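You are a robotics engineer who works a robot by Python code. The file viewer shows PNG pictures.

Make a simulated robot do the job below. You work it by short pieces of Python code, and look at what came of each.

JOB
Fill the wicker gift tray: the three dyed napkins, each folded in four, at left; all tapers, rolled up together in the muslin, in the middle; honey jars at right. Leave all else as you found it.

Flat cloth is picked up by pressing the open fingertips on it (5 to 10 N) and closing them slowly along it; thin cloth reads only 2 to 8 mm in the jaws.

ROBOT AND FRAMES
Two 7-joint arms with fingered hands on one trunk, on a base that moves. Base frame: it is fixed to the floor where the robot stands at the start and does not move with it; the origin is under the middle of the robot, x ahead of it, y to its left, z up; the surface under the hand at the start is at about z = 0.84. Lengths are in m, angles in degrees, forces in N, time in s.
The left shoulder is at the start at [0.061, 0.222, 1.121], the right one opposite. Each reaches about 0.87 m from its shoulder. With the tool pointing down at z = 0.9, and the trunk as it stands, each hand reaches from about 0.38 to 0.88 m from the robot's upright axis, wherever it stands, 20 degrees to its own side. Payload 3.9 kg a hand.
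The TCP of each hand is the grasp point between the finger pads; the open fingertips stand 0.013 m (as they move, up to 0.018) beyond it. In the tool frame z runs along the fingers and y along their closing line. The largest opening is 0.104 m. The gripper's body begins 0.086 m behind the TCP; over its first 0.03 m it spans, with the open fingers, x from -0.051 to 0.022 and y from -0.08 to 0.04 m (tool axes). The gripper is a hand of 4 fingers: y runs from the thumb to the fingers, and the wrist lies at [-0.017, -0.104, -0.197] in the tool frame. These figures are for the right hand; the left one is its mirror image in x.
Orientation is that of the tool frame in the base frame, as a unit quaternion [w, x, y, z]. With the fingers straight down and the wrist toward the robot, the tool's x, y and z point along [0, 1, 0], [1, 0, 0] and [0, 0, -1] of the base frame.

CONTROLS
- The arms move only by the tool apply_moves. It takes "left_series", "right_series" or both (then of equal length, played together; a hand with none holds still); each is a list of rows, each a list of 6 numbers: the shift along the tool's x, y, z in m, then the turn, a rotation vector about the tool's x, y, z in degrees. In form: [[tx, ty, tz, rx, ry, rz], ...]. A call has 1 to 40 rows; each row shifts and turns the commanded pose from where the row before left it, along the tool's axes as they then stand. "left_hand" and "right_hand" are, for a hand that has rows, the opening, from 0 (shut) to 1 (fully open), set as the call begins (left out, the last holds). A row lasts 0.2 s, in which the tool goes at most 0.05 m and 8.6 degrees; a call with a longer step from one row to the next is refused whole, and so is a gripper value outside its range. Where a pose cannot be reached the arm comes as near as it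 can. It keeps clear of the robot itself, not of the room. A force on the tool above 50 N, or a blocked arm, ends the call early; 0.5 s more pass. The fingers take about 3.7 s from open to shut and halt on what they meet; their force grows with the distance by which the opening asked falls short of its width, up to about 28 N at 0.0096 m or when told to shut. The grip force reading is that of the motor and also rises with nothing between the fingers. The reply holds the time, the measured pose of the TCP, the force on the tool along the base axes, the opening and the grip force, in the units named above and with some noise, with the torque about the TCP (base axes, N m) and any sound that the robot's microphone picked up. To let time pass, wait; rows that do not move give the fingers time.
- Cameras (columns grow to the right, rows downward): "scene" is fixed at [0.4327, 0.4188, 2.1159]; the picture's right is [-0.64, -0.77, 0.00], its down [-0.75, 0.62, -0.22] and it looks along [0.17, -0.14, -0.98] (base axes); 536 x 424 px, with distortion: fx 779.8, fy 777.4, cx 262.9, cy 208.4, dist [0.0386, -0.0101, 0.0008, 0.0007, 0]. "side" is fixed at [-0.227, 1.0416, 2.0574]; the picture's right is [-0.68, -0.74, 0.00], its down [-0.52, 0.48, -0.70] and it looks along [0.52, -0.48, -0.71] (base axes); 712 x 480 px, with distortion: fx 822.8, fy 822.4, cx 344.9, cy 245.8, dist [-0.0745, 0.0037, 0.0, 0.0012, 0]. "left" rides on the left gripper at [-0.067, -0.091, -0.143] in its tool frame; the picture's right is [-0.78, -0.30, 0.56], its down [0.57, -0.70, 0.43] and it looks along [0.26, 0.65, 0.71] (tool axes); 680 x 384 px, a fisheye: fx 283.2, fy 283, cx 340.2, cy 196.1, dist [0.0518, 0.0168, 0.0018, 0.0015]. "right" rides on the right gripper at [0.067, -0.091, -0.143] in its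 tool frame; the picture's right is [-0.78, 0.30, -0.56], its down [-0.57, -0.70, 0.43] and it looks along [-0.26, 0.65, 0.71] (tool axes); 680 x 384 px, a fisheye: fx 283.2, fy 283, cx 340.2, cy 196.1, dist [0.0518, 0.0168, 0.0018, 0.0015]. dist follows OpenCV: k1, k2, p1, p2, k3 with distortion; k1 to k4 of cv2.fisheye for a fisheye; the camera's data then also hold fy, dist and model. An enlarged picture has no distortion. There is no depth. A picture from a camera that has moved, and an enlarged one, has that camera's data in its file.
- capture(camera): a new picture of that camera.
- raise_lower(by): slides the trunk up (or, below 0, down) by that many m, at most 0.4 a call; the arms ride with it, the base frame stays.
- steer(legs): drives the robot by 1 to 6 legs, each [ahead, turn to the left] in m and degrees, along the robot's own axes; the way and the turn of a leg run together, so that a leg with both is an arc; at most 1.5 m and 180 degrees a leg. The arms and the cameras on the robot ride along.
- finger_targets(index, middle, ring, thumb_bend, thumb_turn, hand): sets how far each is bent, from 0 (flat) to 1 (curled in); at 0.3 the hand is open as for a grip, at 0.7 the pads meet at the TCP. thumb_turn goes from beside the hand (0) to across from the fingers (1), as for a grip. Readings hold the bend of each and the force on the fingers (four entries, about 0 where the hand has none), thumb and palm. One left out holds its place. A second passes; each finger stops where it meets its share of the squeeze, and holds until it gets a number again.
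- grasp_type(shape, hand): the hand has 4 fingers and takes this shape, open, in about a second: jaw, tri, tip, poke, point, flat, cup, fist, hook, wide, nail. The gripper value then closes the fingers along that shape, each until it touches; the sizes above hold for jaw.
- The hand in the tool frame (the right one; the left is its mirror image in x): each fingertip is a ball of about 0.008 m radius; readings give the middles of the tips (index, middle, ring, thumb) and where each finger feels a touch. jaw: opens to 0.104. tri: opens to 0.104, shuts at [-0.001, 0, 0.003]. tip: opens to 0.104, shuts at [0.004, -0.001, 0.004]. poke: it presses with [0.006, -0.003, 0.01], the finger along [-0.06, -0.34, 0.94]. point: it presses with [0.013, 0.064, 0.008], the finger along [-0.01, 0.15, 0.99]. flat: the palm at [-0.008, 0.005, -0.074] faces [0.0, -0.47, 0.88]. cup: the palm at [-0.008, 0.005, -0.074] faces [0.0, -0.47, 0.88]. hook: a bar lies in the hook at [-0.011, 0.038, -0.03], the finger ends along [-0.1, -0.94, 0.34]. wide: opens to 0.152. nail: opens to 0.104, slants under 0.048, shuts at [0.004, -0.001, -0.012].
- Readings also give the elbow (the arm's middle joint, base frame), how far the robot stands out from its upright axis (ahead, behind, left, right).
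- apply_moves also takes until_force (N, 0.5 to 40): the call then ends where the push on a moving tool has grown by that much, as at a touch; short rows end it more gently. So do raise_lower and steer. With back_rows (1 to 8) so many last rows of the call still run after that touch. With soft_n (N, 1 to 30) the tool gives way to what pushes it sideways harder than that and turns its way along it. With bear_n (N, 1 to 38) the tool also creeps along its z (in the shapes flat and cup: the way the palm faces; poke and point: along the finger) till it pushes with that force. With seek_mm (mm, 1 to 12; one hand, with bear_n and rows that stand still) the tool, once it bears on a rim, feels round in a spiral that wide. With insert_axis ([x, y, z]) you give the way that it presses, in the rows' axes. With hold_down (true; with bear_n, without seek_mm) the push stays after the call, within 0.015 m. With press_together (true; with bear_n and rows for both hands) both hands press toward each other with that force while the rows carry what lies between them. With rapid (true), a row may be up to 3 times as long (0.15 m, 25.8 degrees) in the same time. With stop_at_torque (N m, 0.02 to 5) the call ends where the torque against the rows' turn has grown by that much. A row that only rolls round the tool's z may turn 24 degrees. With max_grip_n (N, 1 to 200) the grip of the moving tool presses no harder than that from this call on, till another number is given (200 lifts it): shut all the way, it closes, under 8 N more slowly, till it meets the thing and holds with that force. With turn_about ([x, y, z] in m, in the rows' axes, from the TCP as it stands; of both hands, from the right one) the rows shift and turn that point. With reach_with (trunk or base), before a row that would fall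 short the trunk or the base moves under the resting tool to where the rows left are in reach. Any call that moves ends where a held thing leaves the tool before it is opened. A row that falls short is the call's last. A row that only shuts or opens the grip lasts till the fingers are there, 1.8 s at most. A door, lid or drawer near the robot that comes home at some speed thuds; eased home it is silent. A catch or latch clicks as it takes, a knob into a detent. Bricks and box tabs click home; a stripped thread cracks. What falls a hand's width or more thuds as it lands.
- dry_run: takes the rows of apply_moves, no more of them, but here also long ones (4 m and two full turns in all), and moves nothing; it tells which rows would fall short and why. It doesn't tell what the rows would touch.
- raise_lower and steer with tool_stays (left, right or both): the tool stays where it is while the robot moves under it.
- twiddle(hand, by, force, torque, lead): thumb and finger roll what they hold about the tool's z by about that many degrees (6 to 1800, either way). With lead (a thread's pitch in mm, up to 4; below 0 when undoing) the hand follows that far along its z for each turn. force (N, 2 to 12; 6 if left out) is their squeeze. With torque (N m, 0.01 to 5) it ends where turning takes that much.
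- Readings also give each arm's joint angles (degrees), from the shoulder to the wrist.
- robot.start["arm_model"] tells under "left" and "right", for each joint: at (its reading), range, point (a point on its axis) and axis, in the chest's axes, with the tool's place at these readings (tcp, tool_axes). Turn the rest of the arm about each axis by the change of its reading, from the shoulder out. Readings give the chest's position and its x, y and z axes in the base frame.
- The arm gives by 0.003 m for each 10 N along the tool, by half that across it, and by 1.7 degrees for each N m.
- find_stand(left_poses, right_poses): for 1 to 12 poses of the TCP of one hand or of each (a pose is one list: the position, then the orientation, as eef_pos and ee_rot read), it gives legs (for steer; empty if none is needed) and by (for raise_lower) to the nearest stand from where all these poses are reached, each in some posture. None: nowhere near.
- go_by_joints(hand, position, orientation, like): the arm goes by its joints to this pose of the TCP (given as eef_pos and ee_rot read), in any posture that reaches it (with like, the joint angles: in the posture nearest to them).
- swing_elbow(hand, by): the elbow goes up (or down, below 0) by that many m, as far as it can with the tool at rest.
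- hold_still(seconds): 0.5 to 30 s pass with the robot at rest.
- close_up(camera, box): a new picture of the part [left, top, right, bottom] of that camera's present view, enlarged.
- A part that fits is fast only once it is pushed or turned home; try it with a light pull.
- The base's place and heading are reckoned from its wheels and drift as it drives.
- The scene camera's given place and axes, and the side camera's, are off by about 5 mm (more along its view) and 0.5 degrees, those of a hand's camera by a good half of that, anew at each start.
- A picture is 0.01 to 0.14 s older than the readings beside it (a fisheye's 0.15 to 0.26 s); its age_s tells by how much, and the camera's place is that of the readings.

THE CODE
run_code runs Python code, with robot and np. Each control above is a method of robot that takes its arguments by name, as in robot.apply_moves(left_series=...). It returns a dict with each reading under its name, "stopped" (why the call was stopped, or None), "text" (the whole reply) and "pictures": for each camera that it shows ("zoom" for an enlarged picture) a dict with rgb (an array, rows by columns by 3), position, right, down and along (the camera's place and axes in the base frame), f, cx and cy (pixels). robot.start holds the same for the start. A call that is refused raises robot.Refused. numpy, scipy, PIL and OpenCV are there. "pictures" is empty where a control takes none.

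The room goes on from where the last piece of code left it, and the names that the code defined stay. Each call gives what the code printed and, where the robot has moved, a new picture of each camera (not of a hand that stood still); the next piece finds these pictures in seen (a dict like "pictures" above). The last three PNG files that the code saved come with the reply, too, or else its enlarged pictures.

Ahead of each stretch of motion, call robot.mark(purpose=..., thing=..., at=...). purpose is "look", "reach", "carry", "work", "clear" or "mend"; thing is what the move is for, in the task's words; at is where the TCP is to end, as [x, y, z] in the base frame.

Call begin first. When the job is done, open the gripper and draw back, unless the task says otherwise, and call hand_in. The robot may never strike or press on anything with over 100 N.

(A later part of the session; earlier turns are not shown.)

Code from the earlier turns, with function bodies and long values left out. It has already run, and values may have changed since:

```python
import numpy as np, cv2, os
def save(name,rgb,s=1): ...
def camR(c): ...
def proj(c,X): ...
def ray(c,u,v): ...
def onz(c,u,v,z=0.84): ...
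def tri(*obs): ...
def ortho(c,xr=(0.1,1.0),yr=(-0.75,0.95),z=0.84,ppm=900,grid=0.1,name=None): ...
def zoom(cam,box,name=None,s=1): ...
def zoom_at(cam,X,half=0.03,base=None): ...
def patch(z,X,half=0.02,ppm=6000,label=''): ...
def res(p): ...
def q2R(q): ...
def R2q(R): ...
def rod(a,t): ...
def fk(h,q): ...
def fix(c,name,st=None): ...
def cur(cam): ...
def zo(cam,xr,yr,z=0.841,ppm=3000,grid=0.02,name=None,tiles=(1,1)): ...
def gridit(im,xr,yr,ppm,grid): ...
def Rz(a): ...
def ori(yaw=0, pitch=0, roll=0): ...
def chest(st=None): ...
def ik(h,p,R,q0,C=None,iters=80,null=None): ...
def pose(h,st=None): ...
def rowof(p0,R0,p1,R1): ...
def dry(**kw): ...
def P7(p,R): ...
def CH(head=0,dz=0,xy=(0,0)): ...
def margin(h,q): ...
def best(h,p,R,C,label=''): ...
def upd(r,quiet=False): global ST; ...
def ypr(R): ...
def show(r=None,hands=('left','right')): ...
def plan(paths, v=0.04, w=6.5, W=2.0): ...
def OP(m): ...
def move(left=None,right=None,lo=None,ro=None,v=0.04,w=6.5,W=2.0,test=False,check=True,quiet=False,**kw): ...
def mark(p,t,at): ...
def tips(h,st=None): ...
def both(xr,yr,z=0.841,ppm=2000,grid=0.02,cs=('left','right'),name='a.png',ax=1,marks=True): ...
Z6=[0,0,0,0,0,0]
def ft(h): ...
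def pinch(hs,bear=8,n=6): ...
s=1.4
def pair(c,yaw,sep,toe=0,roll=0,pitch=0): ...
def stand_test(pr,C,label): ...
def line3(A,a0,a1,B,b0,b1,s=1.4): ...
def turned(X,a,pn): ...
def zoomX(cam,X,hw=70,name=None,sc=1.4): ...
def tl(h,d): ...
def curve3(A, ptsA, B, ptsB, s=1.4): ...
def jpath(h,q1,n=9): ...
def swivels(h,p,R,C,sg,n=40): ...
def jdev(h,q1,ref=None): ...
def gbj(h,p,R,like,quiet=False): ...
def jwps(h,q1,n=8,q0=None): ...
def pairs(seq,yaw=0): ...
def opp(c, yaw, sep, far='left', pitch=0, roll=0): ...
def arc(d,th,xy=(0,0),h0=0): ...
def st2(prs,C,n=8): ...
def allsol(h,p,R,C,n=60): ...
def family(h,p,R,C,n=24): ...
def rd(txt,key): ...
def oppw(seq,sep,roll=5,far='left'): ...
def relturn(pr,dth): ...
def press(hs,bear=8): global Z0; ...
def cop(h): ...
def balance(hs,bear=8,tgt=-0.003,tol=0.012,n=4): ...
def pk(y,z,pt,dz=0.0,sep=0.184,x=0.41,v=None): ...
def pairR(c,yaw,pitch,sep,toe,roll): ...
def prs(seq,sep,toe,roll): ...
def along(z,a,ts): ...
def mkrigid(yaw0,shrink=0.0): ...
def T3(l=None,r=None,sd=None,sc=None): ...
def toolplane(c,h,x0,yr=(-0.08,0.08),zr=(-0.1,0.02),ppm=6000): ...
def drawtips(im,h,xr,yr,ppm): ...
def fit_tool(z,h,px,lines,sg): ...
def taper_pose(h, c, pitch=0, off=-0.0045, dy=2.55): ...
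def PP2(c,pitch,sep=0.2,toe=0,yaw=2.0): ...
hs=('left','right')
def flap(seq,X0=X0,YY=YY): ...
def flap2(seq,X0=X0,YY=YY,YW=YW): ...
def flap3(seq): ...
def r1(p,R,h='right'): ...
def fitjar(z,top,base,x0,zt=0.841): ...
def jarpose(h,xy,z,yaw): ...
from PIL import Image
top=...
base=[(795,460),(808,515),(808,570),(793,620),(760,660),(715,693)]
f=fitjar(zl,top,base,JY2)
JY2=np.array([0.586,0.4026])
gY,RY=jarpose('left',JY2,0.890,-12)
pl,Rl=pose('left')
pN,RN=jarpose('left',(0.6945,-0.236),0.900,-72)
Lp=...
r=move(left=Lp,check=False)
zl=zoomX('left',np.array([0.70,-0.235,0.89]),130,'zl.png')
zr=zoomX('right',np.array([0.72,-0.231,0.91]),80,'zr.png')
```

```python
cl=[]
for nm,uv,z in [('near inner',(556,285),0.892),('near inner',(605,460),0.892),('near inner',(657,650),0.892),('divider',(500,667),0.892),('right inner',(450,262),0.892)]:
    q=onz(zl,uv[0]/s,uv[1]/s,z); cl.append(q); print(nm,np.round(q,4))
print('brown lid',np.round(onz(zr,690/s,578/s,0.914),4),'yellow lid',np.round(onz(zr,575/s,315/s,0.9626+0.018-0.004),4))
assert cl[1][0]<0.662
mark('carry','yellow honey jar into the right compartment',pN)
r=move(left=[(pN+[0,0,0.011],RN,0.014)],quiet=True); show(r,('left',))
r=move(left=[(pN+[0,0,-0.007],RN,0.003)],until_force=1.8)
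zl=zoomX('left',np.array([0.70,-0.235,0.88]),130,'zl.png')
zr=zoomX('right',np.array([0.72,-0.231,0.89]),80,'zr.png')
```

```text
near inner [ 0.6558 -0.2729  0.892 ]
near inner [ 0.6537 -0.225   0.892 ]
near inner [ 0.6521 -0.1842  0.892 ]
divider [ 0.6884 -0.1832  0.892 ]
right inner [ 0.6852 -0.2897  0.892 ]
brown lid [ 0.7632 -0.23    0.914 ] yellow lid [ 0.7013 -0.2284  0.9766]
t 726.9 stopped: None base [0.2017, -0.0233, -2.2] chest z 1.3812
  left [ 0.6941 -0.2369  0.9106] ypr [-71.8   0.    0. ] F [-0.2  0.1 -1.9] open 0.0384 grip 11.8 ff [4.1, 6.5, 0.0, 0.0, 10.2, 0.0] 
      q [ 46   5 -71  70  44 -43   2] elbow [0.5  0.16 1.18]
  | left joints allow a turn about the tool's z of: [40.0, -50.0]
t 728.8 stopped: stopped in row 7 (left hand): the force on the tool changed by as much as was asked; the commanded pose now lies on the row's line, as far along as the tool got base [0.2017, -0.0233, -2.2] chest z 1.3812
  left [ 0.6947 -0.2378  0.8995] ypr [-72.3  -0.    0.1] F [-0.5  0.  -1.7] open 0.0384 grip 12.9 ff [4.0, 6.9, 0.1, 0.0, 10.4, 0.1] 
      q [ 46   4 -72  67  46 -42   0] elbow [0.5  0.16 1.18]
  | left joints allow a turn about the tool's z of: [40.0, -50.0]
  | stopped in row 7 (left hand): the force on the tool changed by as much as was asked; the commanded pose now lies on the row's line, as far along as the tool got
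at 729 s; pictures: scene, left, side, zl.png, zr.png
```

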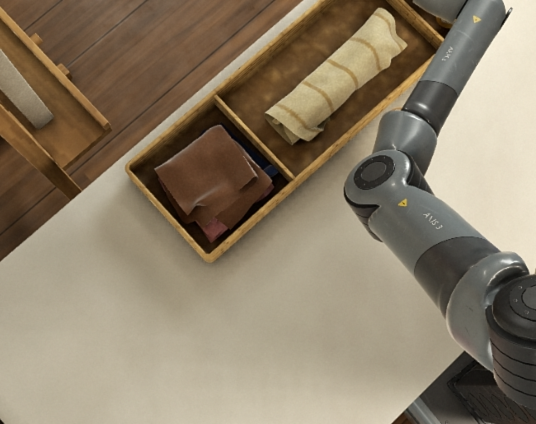

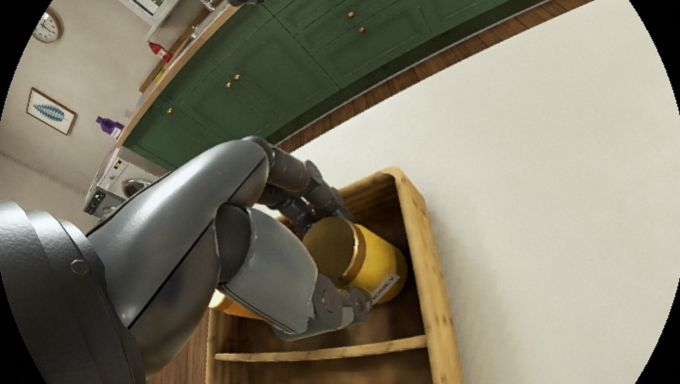

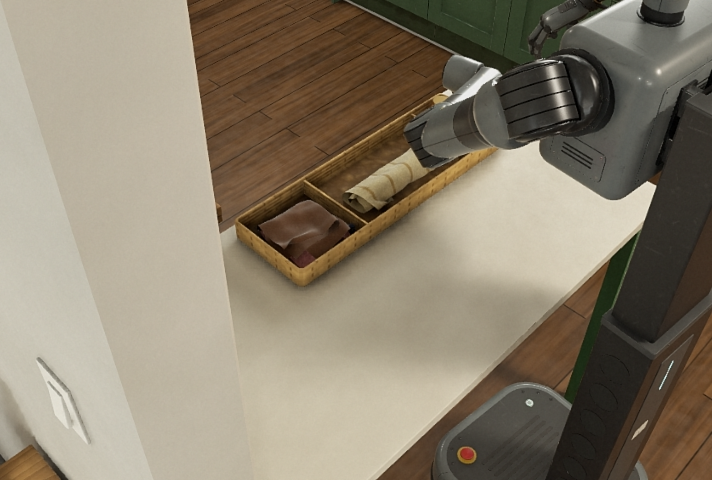

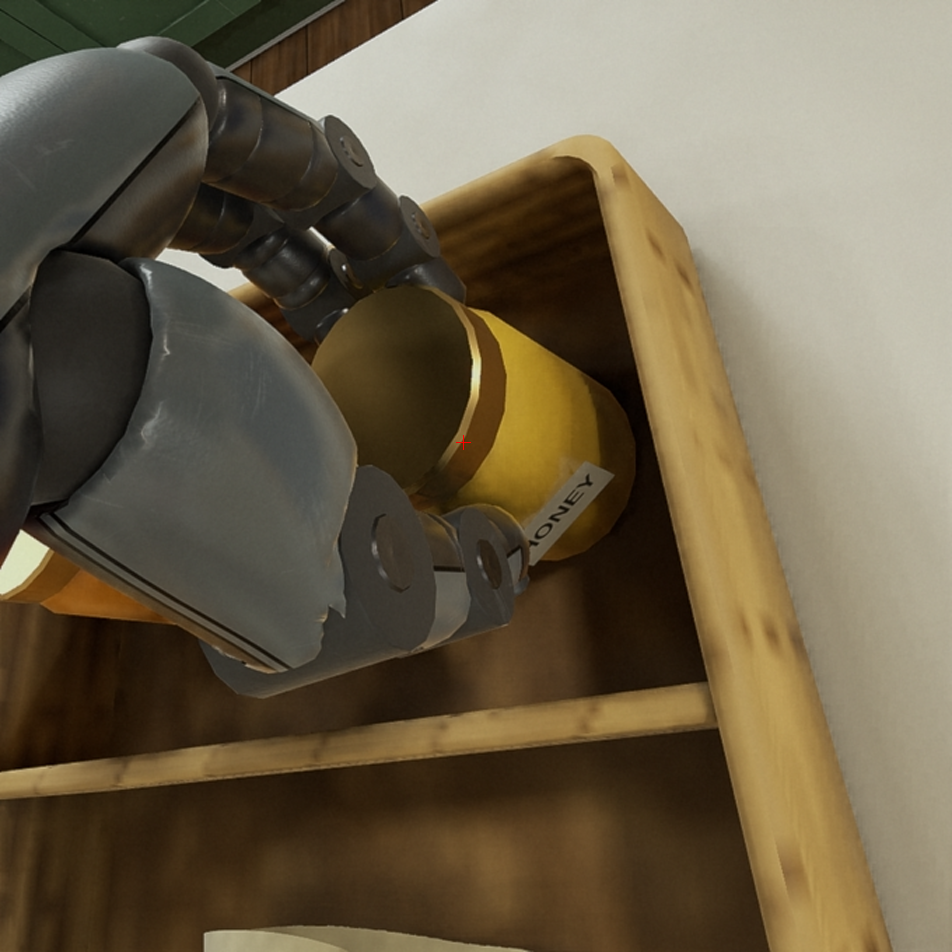

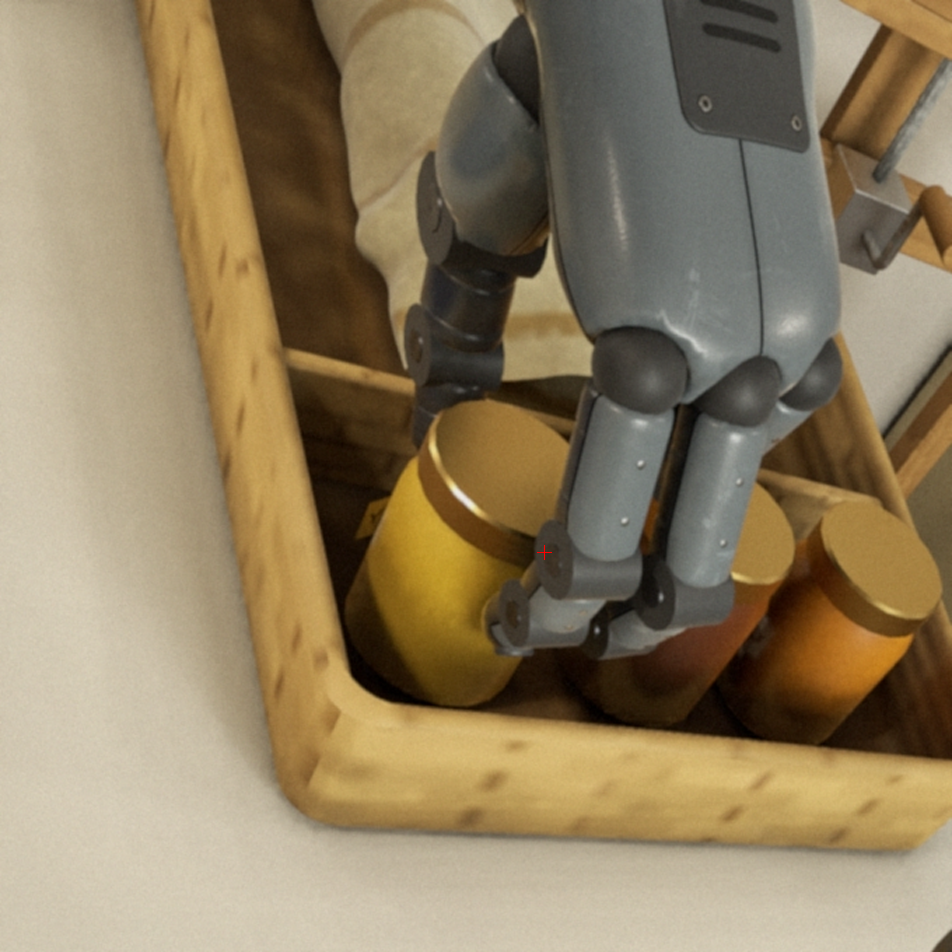

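```python
pl,Rl=pose('left')
PL=np.array([0.56,0.16,1.03]); RLK=ori(-30)
mark('clear','yellow honey jar',PL)
r=upd(robot.apply_moves(left_series=[[0,0,0.0012,0,0,0],Z6,Z6,Z6],left_hand=OP(0.055)),True); show(r,('left',))
assert r['left_opening']>0.051 and max(r['left_finger forces'])<0.6
pl,Rl=pose('left')
r=move(left=[(pl+[0,0,0.035],Rl,0.015),(pl+[-0.005,0.015,0.075],Rl,0.03)],quiet=True)
zl=zoomX('left',np.array([0.74,-0.235,0.88]),120,'zl.png')
zr=zoomX('right',np.array([0.75,-0.231,0.89]),75,'zr.png')
show(None,hs)
```

```text
t 730.0 stopped: None base [0.2017, -0.0233, -2.2] chest z 1.3812
  left [ 0.6948 -0.2368  0.8984] ypr [-72.3  -0.    0.1] F [-0.1  0.4 -0.6] open 0.0537 grip 0.0 ff [0.0, 0.0, 0.0, 0.1, 0.0, 0.0] 
      q [ 46   4 -72  67  46 -41   0] elbow [0.5  0.16 1.18]
  | left joints allow a turn about the tool's z of: [40.0, -50.0]
t 731.7 stopped: None base [0.2016, -0.0233, -2.2] chest z 1.3812
  left [ 0.69   -0.2226  0.9734] ypr [-72.3  -0.    0.1] F [-0.2  0.4 -0.6] open 0.0543 grip 0.2 ff [0.0, 0.1, 0.0, 0.1, 0.0, 0.0] 
      q [ 47  12 -68  84  44 -52   5] elbow [0.51 0.19 1.19]
  right [ 0.6809 -0.4606  1.0082] ypr [50.1 -0.3 -0. ] F [-0.1  0.7  0. ] open 0.0543 grip 0.1 ff [0.0, 0.1, 0.1, 0.0, 0.1, 0.0] 
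      q [ 37  93 -64  97 131 -38 -65] elbow [ 0.34 -0.53  1.4 ]
  | left joints allow a turn about the tool's z of: [60.0, -70.0]
at 732 s; pictures: scene, left, side, zl.png, zr.png
```

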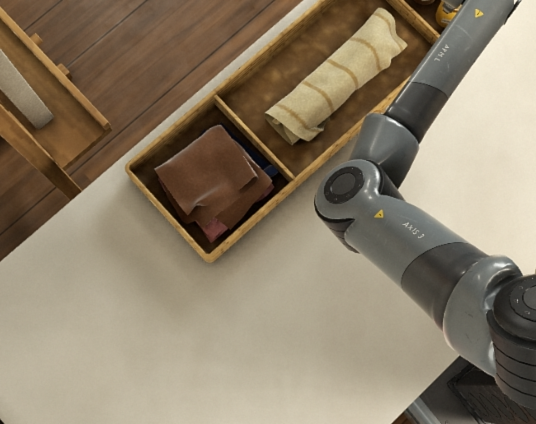

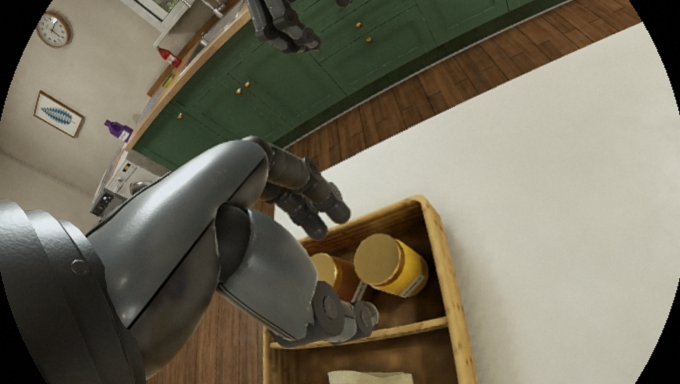

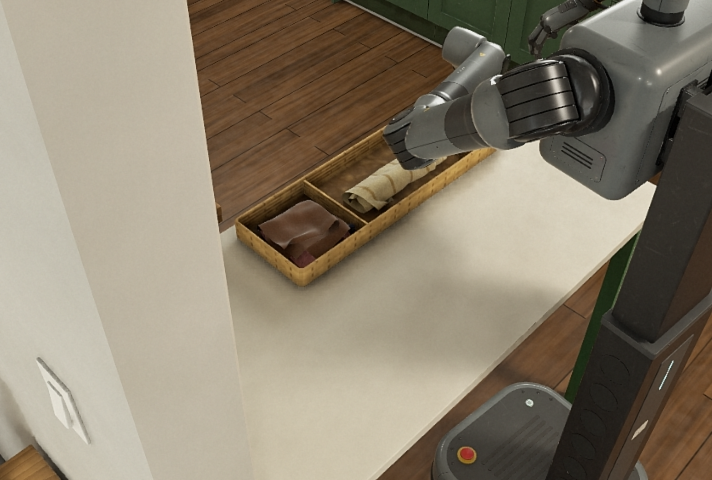

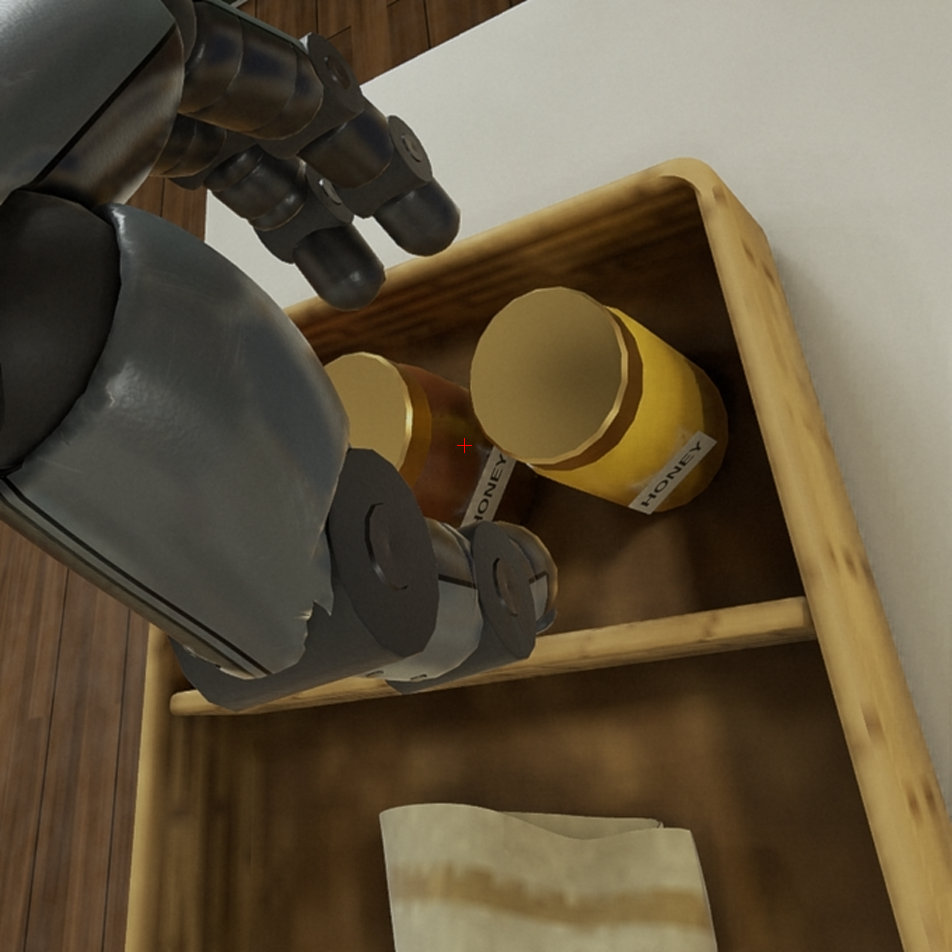

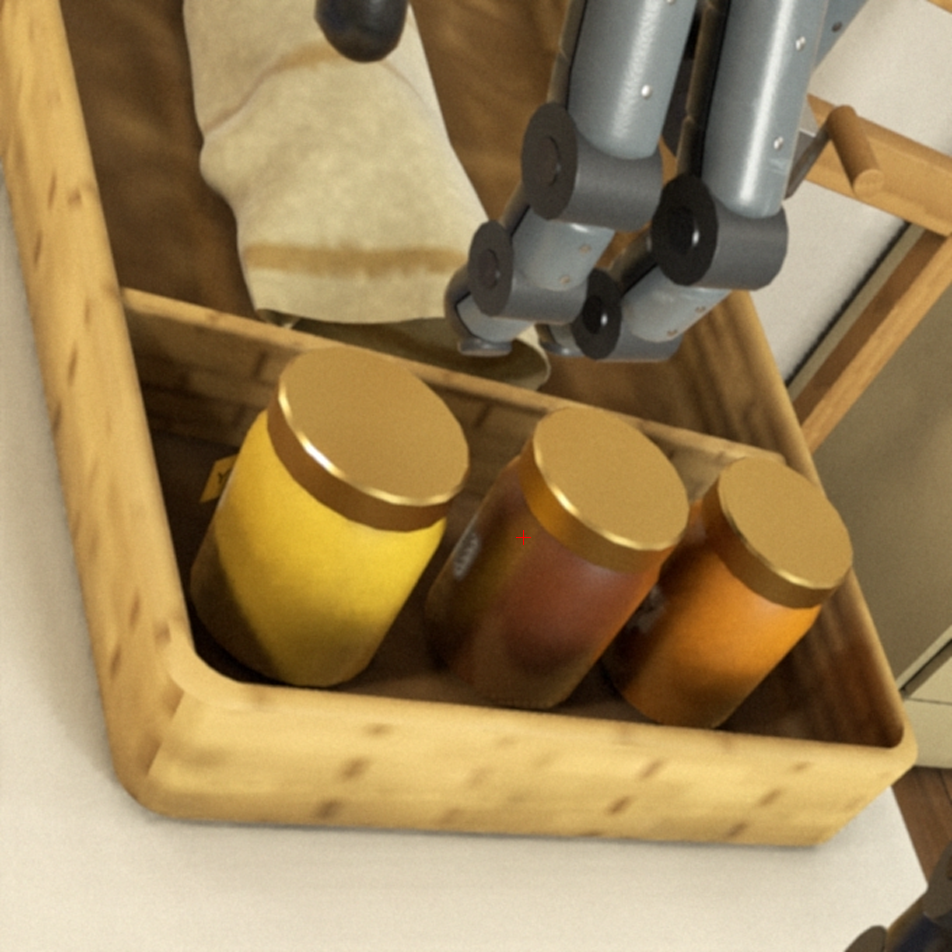

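```python
PL=np.array([0.55,0.20,1.04]); RLK=ori(-25)
PR=np.array([0.60,-0.45,1.04]); RRK=ori(35)
mark('clear','the filled gift tray',PL)
r=move(left=[(PL,RLK,0.04)],right=[(PR,RRK,0.04)],lo=0.104,ro=0.104)
zc=zoomX('scene',np.array([0.74,0.26,0.88]),90,'zc.png',sc=1.8)
zs=zoomX('side',np.array([0.75,0.03,0.88]),160,'zs.png',sc=1.8)
zl=zoomX('left',np.array([0.74,0.2,0.88]),110,'zl.png')
```

```text
14 rows; left hand would fall short: row 13 (row 13: joint 3, 4 at its end (1 is at the shoulder); short by 0.019 m and 2.0 degrees; another posture of the arm reaches the last pose; with reach_with the robot looks for a place from which the rows are in reach)
Traceback (most recent call last):
  File "code283", line 4, in <module>
    r=move(left=[(PL,RLK,0.04)],right=[(PR,RRK,0.04)],lo=0.104,ro=0.104)
  File "code11", line 57, in move
    if bad: raise RuntimeError('would fall short')
            ^^^^^^^^^^^^^^^^^^^^^^^^^^^^^^^^^^^^^^
RuntimeError: would fall short
at 732 s; pictures: scene, side
```

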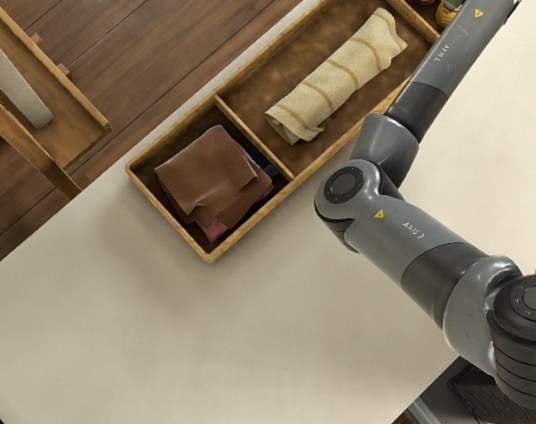

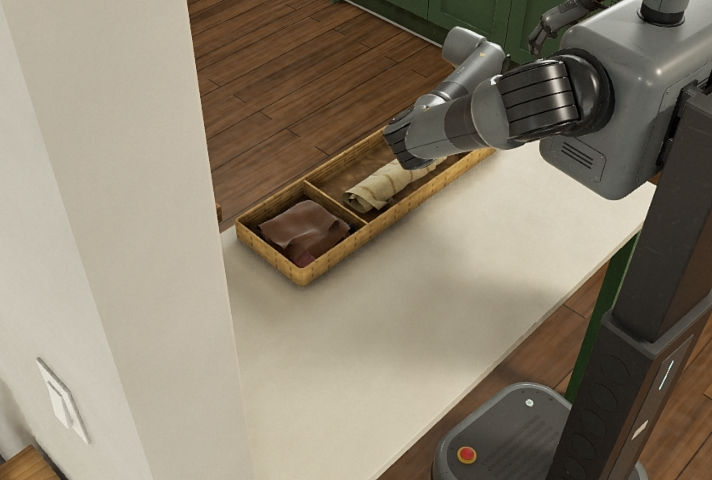

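```python
ok=None
for P,yw in (((0.56,0.22,1.02),-45),((0.57,0.30,1.02),-45),((0.58,0.25,1.01),-40),((0.59,0.20,1.01),-45)):
    if move(left=[(np.array(P),ori(yw),0.04)],right=[(PR,RRK,0.04)],test=True): ok=(np.array(P),ori(yw)); break
print(ok[0])
PL,RLK=ok
mark('clear','the filled gift tray',PL)
r=move(left=[(PL,RLK,0.04)],right=[(PR,RRK,0.04)],lo=0.104,ro=0.104,check=False)
zc=zoomX('scene',np.array([0.74,0.26,0.88]),90,'zc.png',sc=1.8)
zs=zoomX('side',np.array([0.75,0.03,0.88]),160,'zs.png',sc=1.8)
zl=zoomX('left',np.array([0.74,0.12,0.88]),110,'zl.png')
```

```text
14 rows; every row is in reach
[0.56 0.22 1.02]
t 734.8 stopped: None base [0.2017, -0.0233, -2.2] chest z 1.3808
  left [0.5597 0.2199 1.0213] ypr [-45.    0.    0.3] F [-0.2  0.2 -0.2] open 0.096 grip 0.0 ff [0.0, 0.1, 0.1, 0.0, 0.1, 0.0] 
      q [-33 104 -17 140  24 -14  41] elbow [0.29 0.48 1.43]
  right [ 0.6002 -0.4492  1.041 ] ypr [35.2 -0.2 -0.2] F [0.2 0.7 0.1] open 0.1029 grip 0.2 ff [0.0, 0.1, 0.0, 0.0, 0.0, 0.0] 
      q [ 32 114 -67 122 131 -18 -50] elbow [ 0.27 -0.52  1.48]
  | left joints allow a turn about the tool's z of: [0.0, -30.0]
  | right joints allow a turn about the tool's z of: [0.0, -170.0]
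at 739 s; pictures: scene, right, left, side, zc.png, zs.png, zl.png
```

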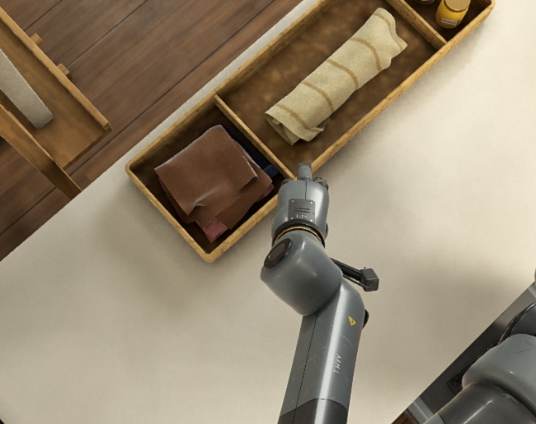

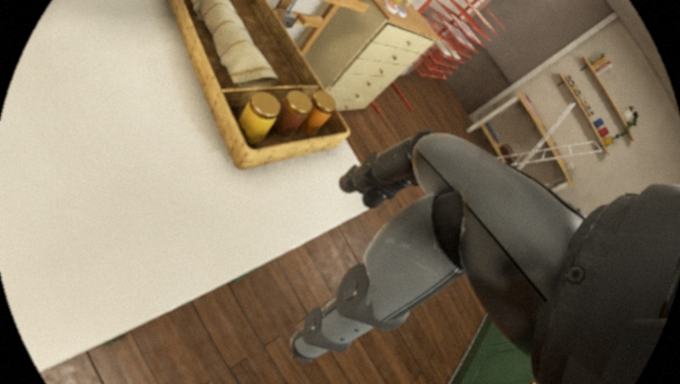

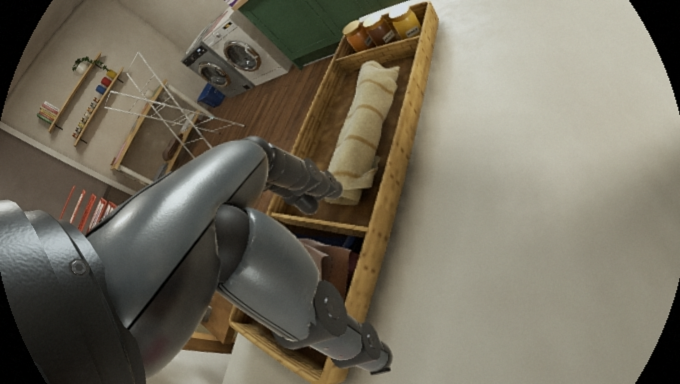

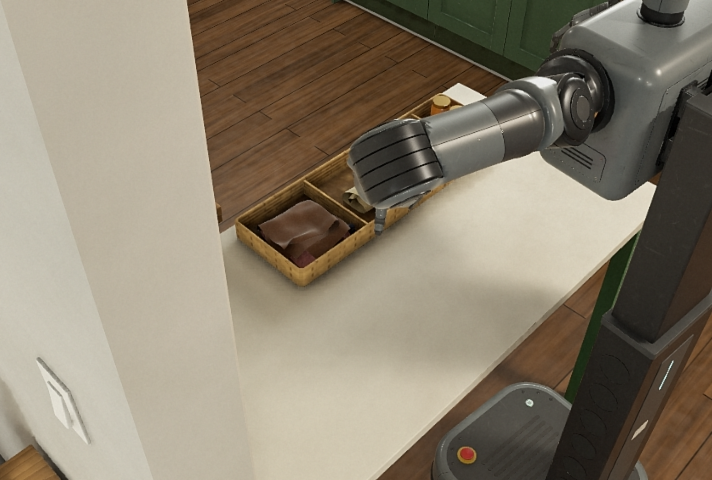

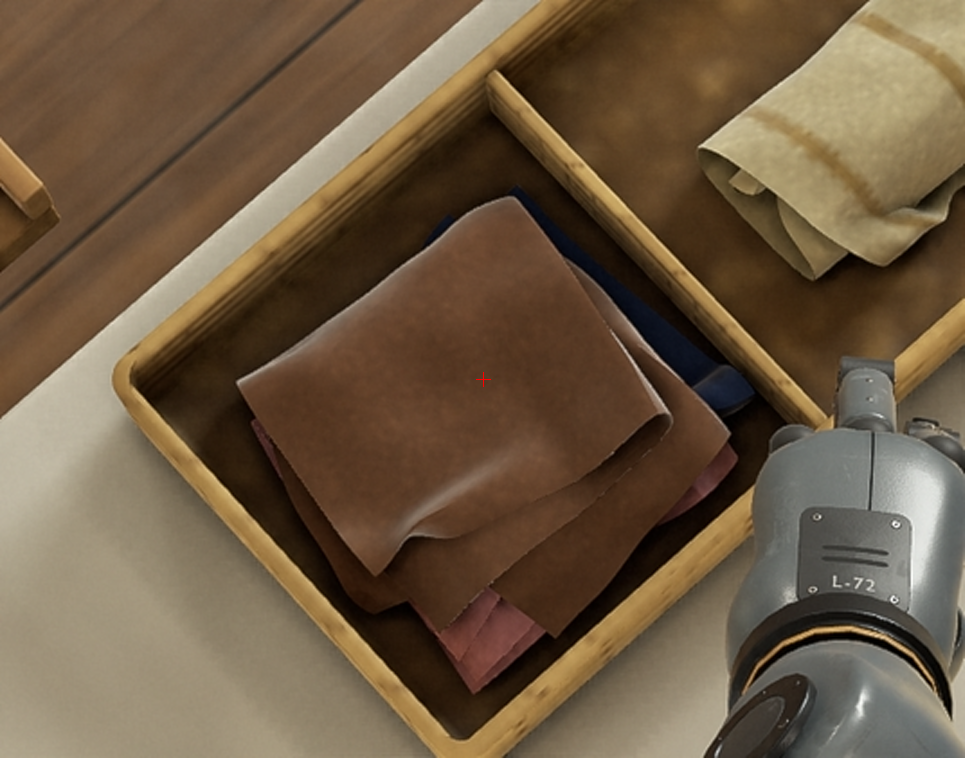

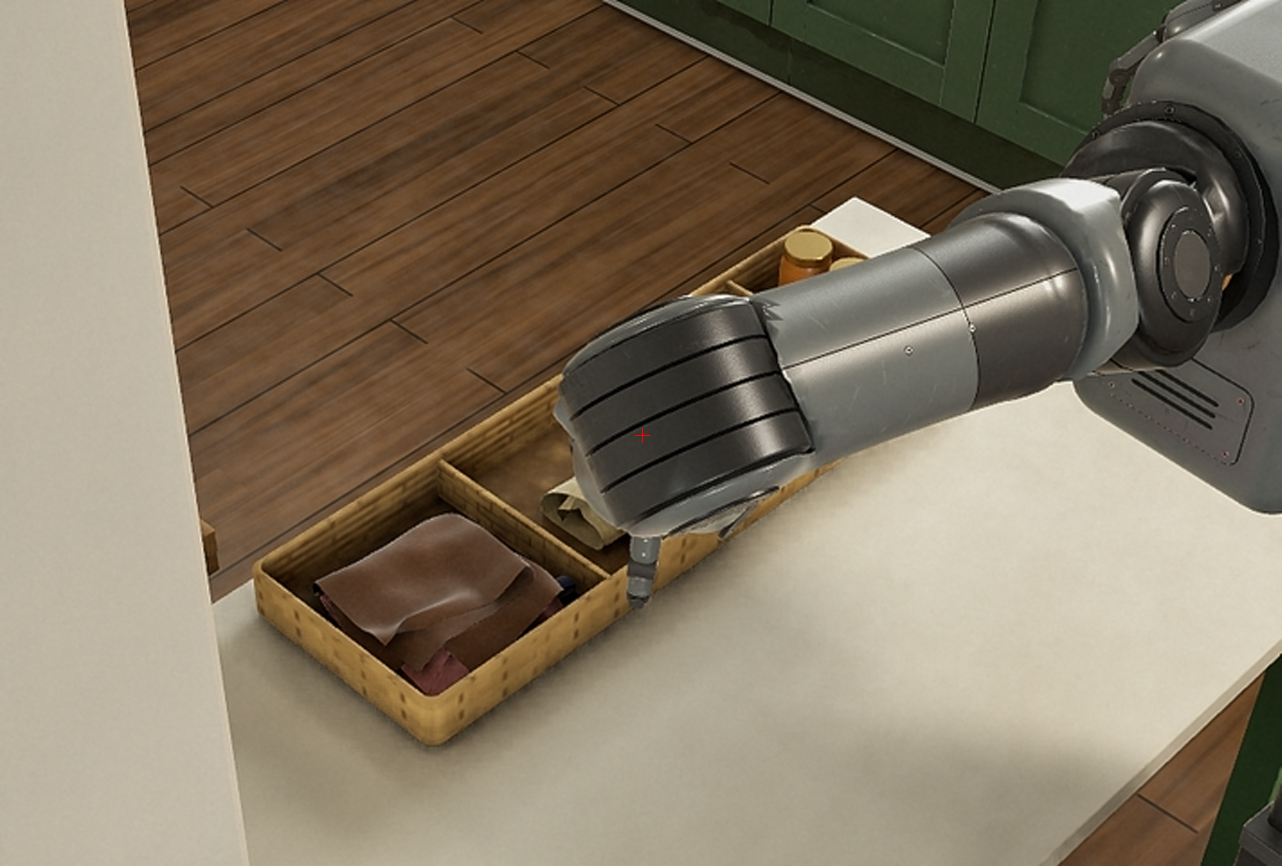

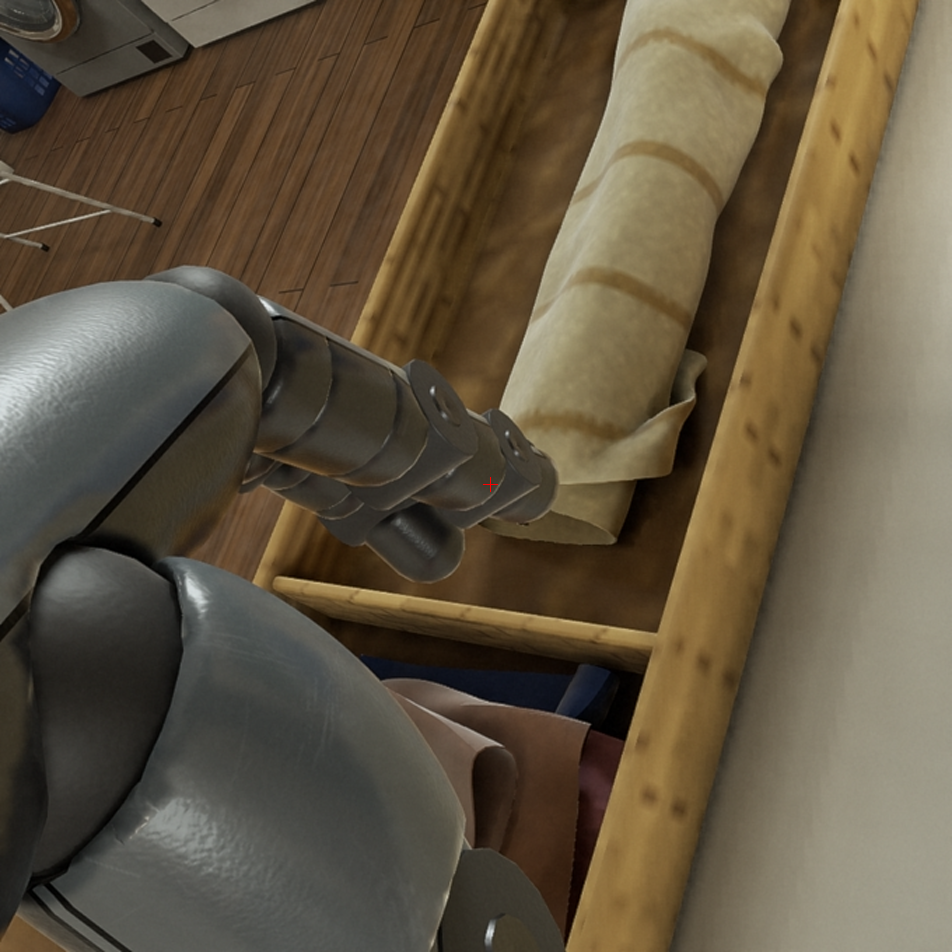

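```python
p0=robot.start['pictures']
Image.fromarray(p0['scene']['rgb'].astype(np.uint8)).resize((1072,848),Image.BICUBIC).save('s0.png')
Image.fromarray(p0['side']['rgb'].astype(np.uint8)).resize((1424,960),Image.BICUBIC).save('s1.png')
pts={'A':(237,383),'B':(515,198),'topR':(670,415),'topL':(375,573),'c2':(435,635),'c3':(555,637),'c4':(375,612),'botR':(730,430),'pinkC':(475,692),'blueB':(515,187),'blueR':(755,400)}
for k,(u,v) in pts.items(): print(k,np.round(onz(zc,u/1.8,v/1.8,0.875),3))
zs=zoomX('side',np.array([0.73,0.26,0.875]),55,'zs.png',sc=1.8)
```

```text
A [0.802 0.334 0.875]
B [0.791 0.202 0.875]
topR [0.683 0.213 0.875]
topL [0.708 0.34  0.875]
c2 [0.674 0.338 0.875]
c3 [0.644 0.303 0.875]
c4 [0.696 0.35  0.875]
botR [0.663 0.199 0.875]
pinkC [0.647 0.34  0.875]
blueB [0.794 0.2   0.875]
blueR [0.666 0.183 0.875]
at 741 s; pictures: s0.png, s1.png, zs.png
```

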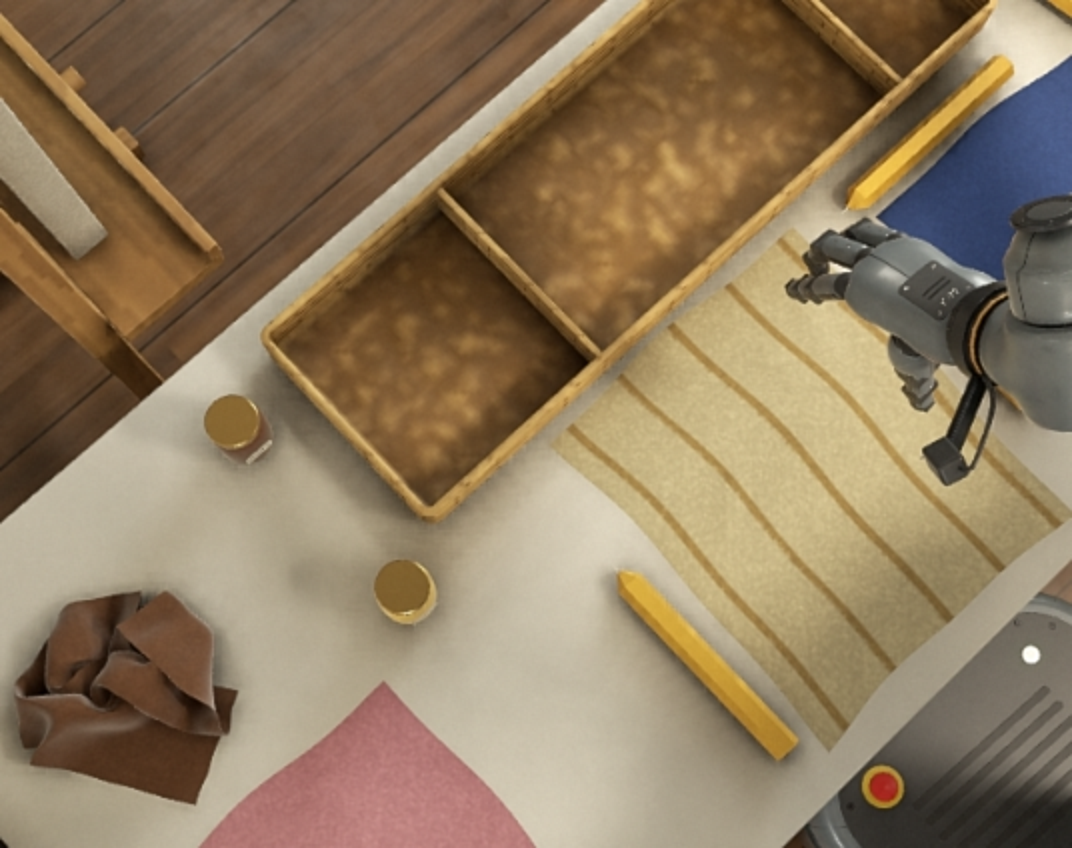

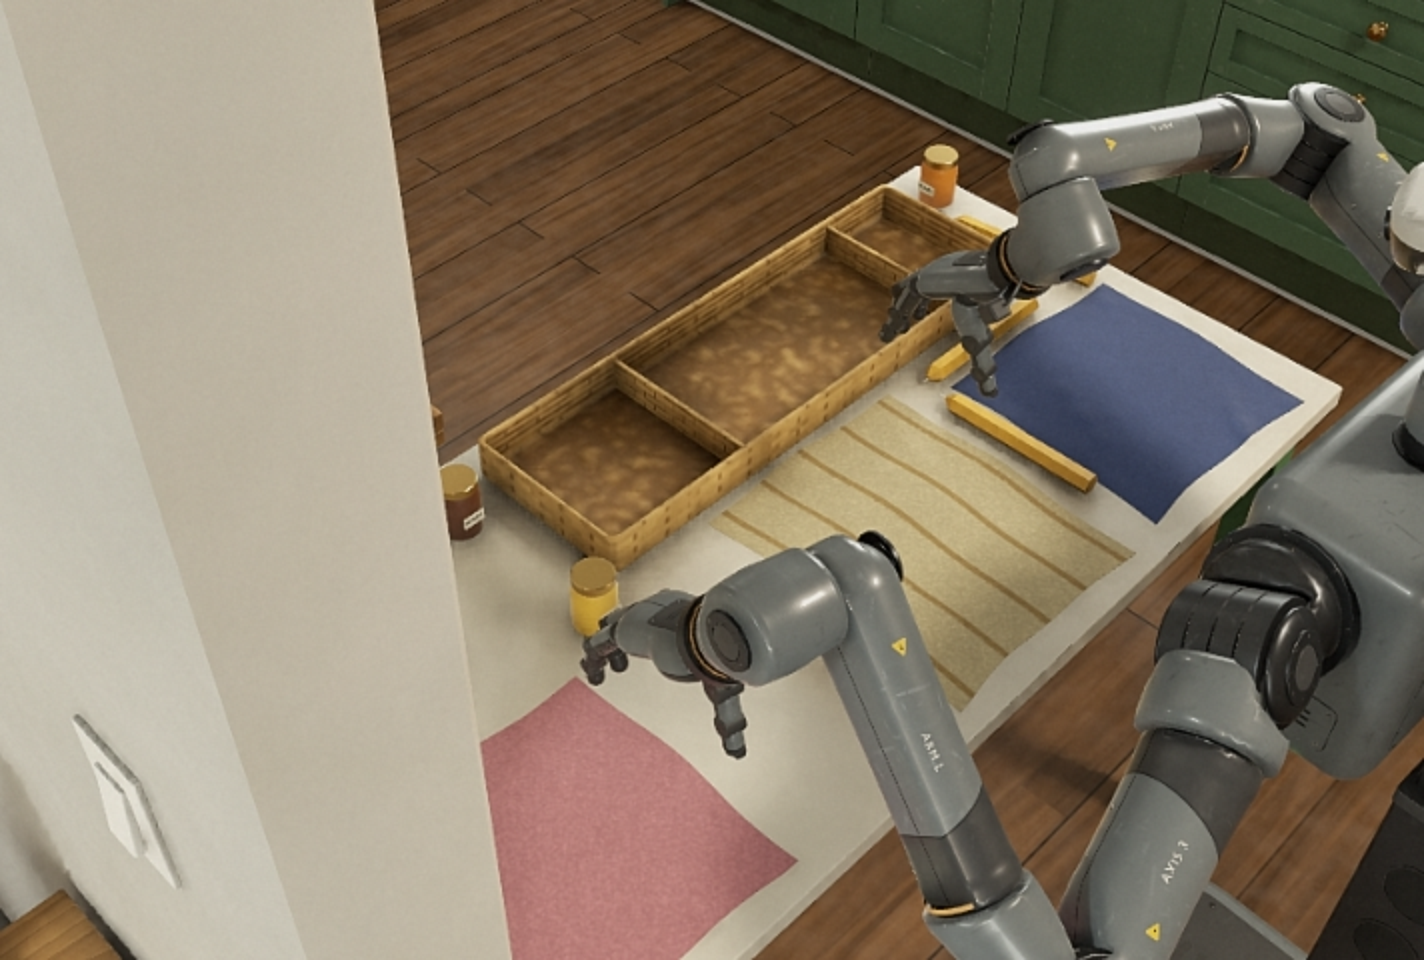

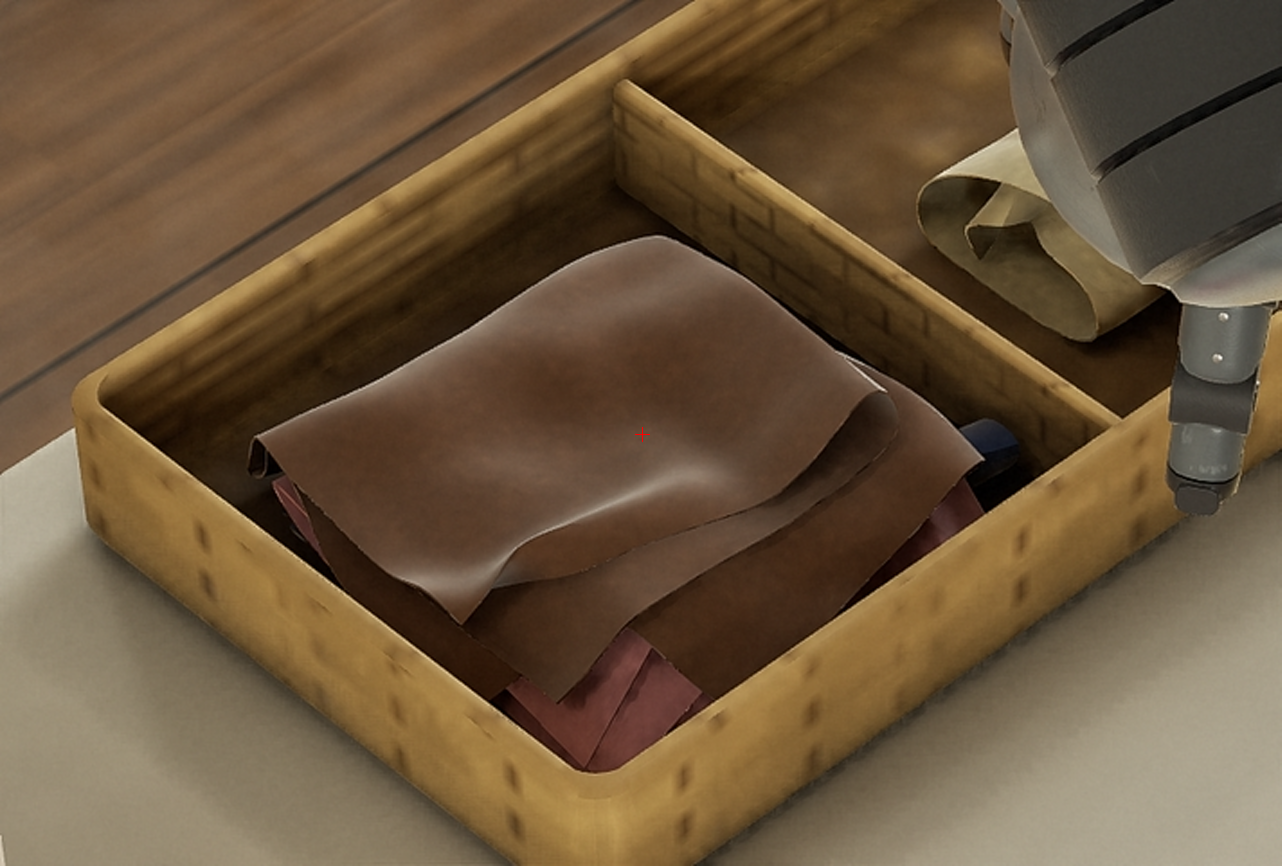

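Request:
hand_in()

```text
Handed in.
```

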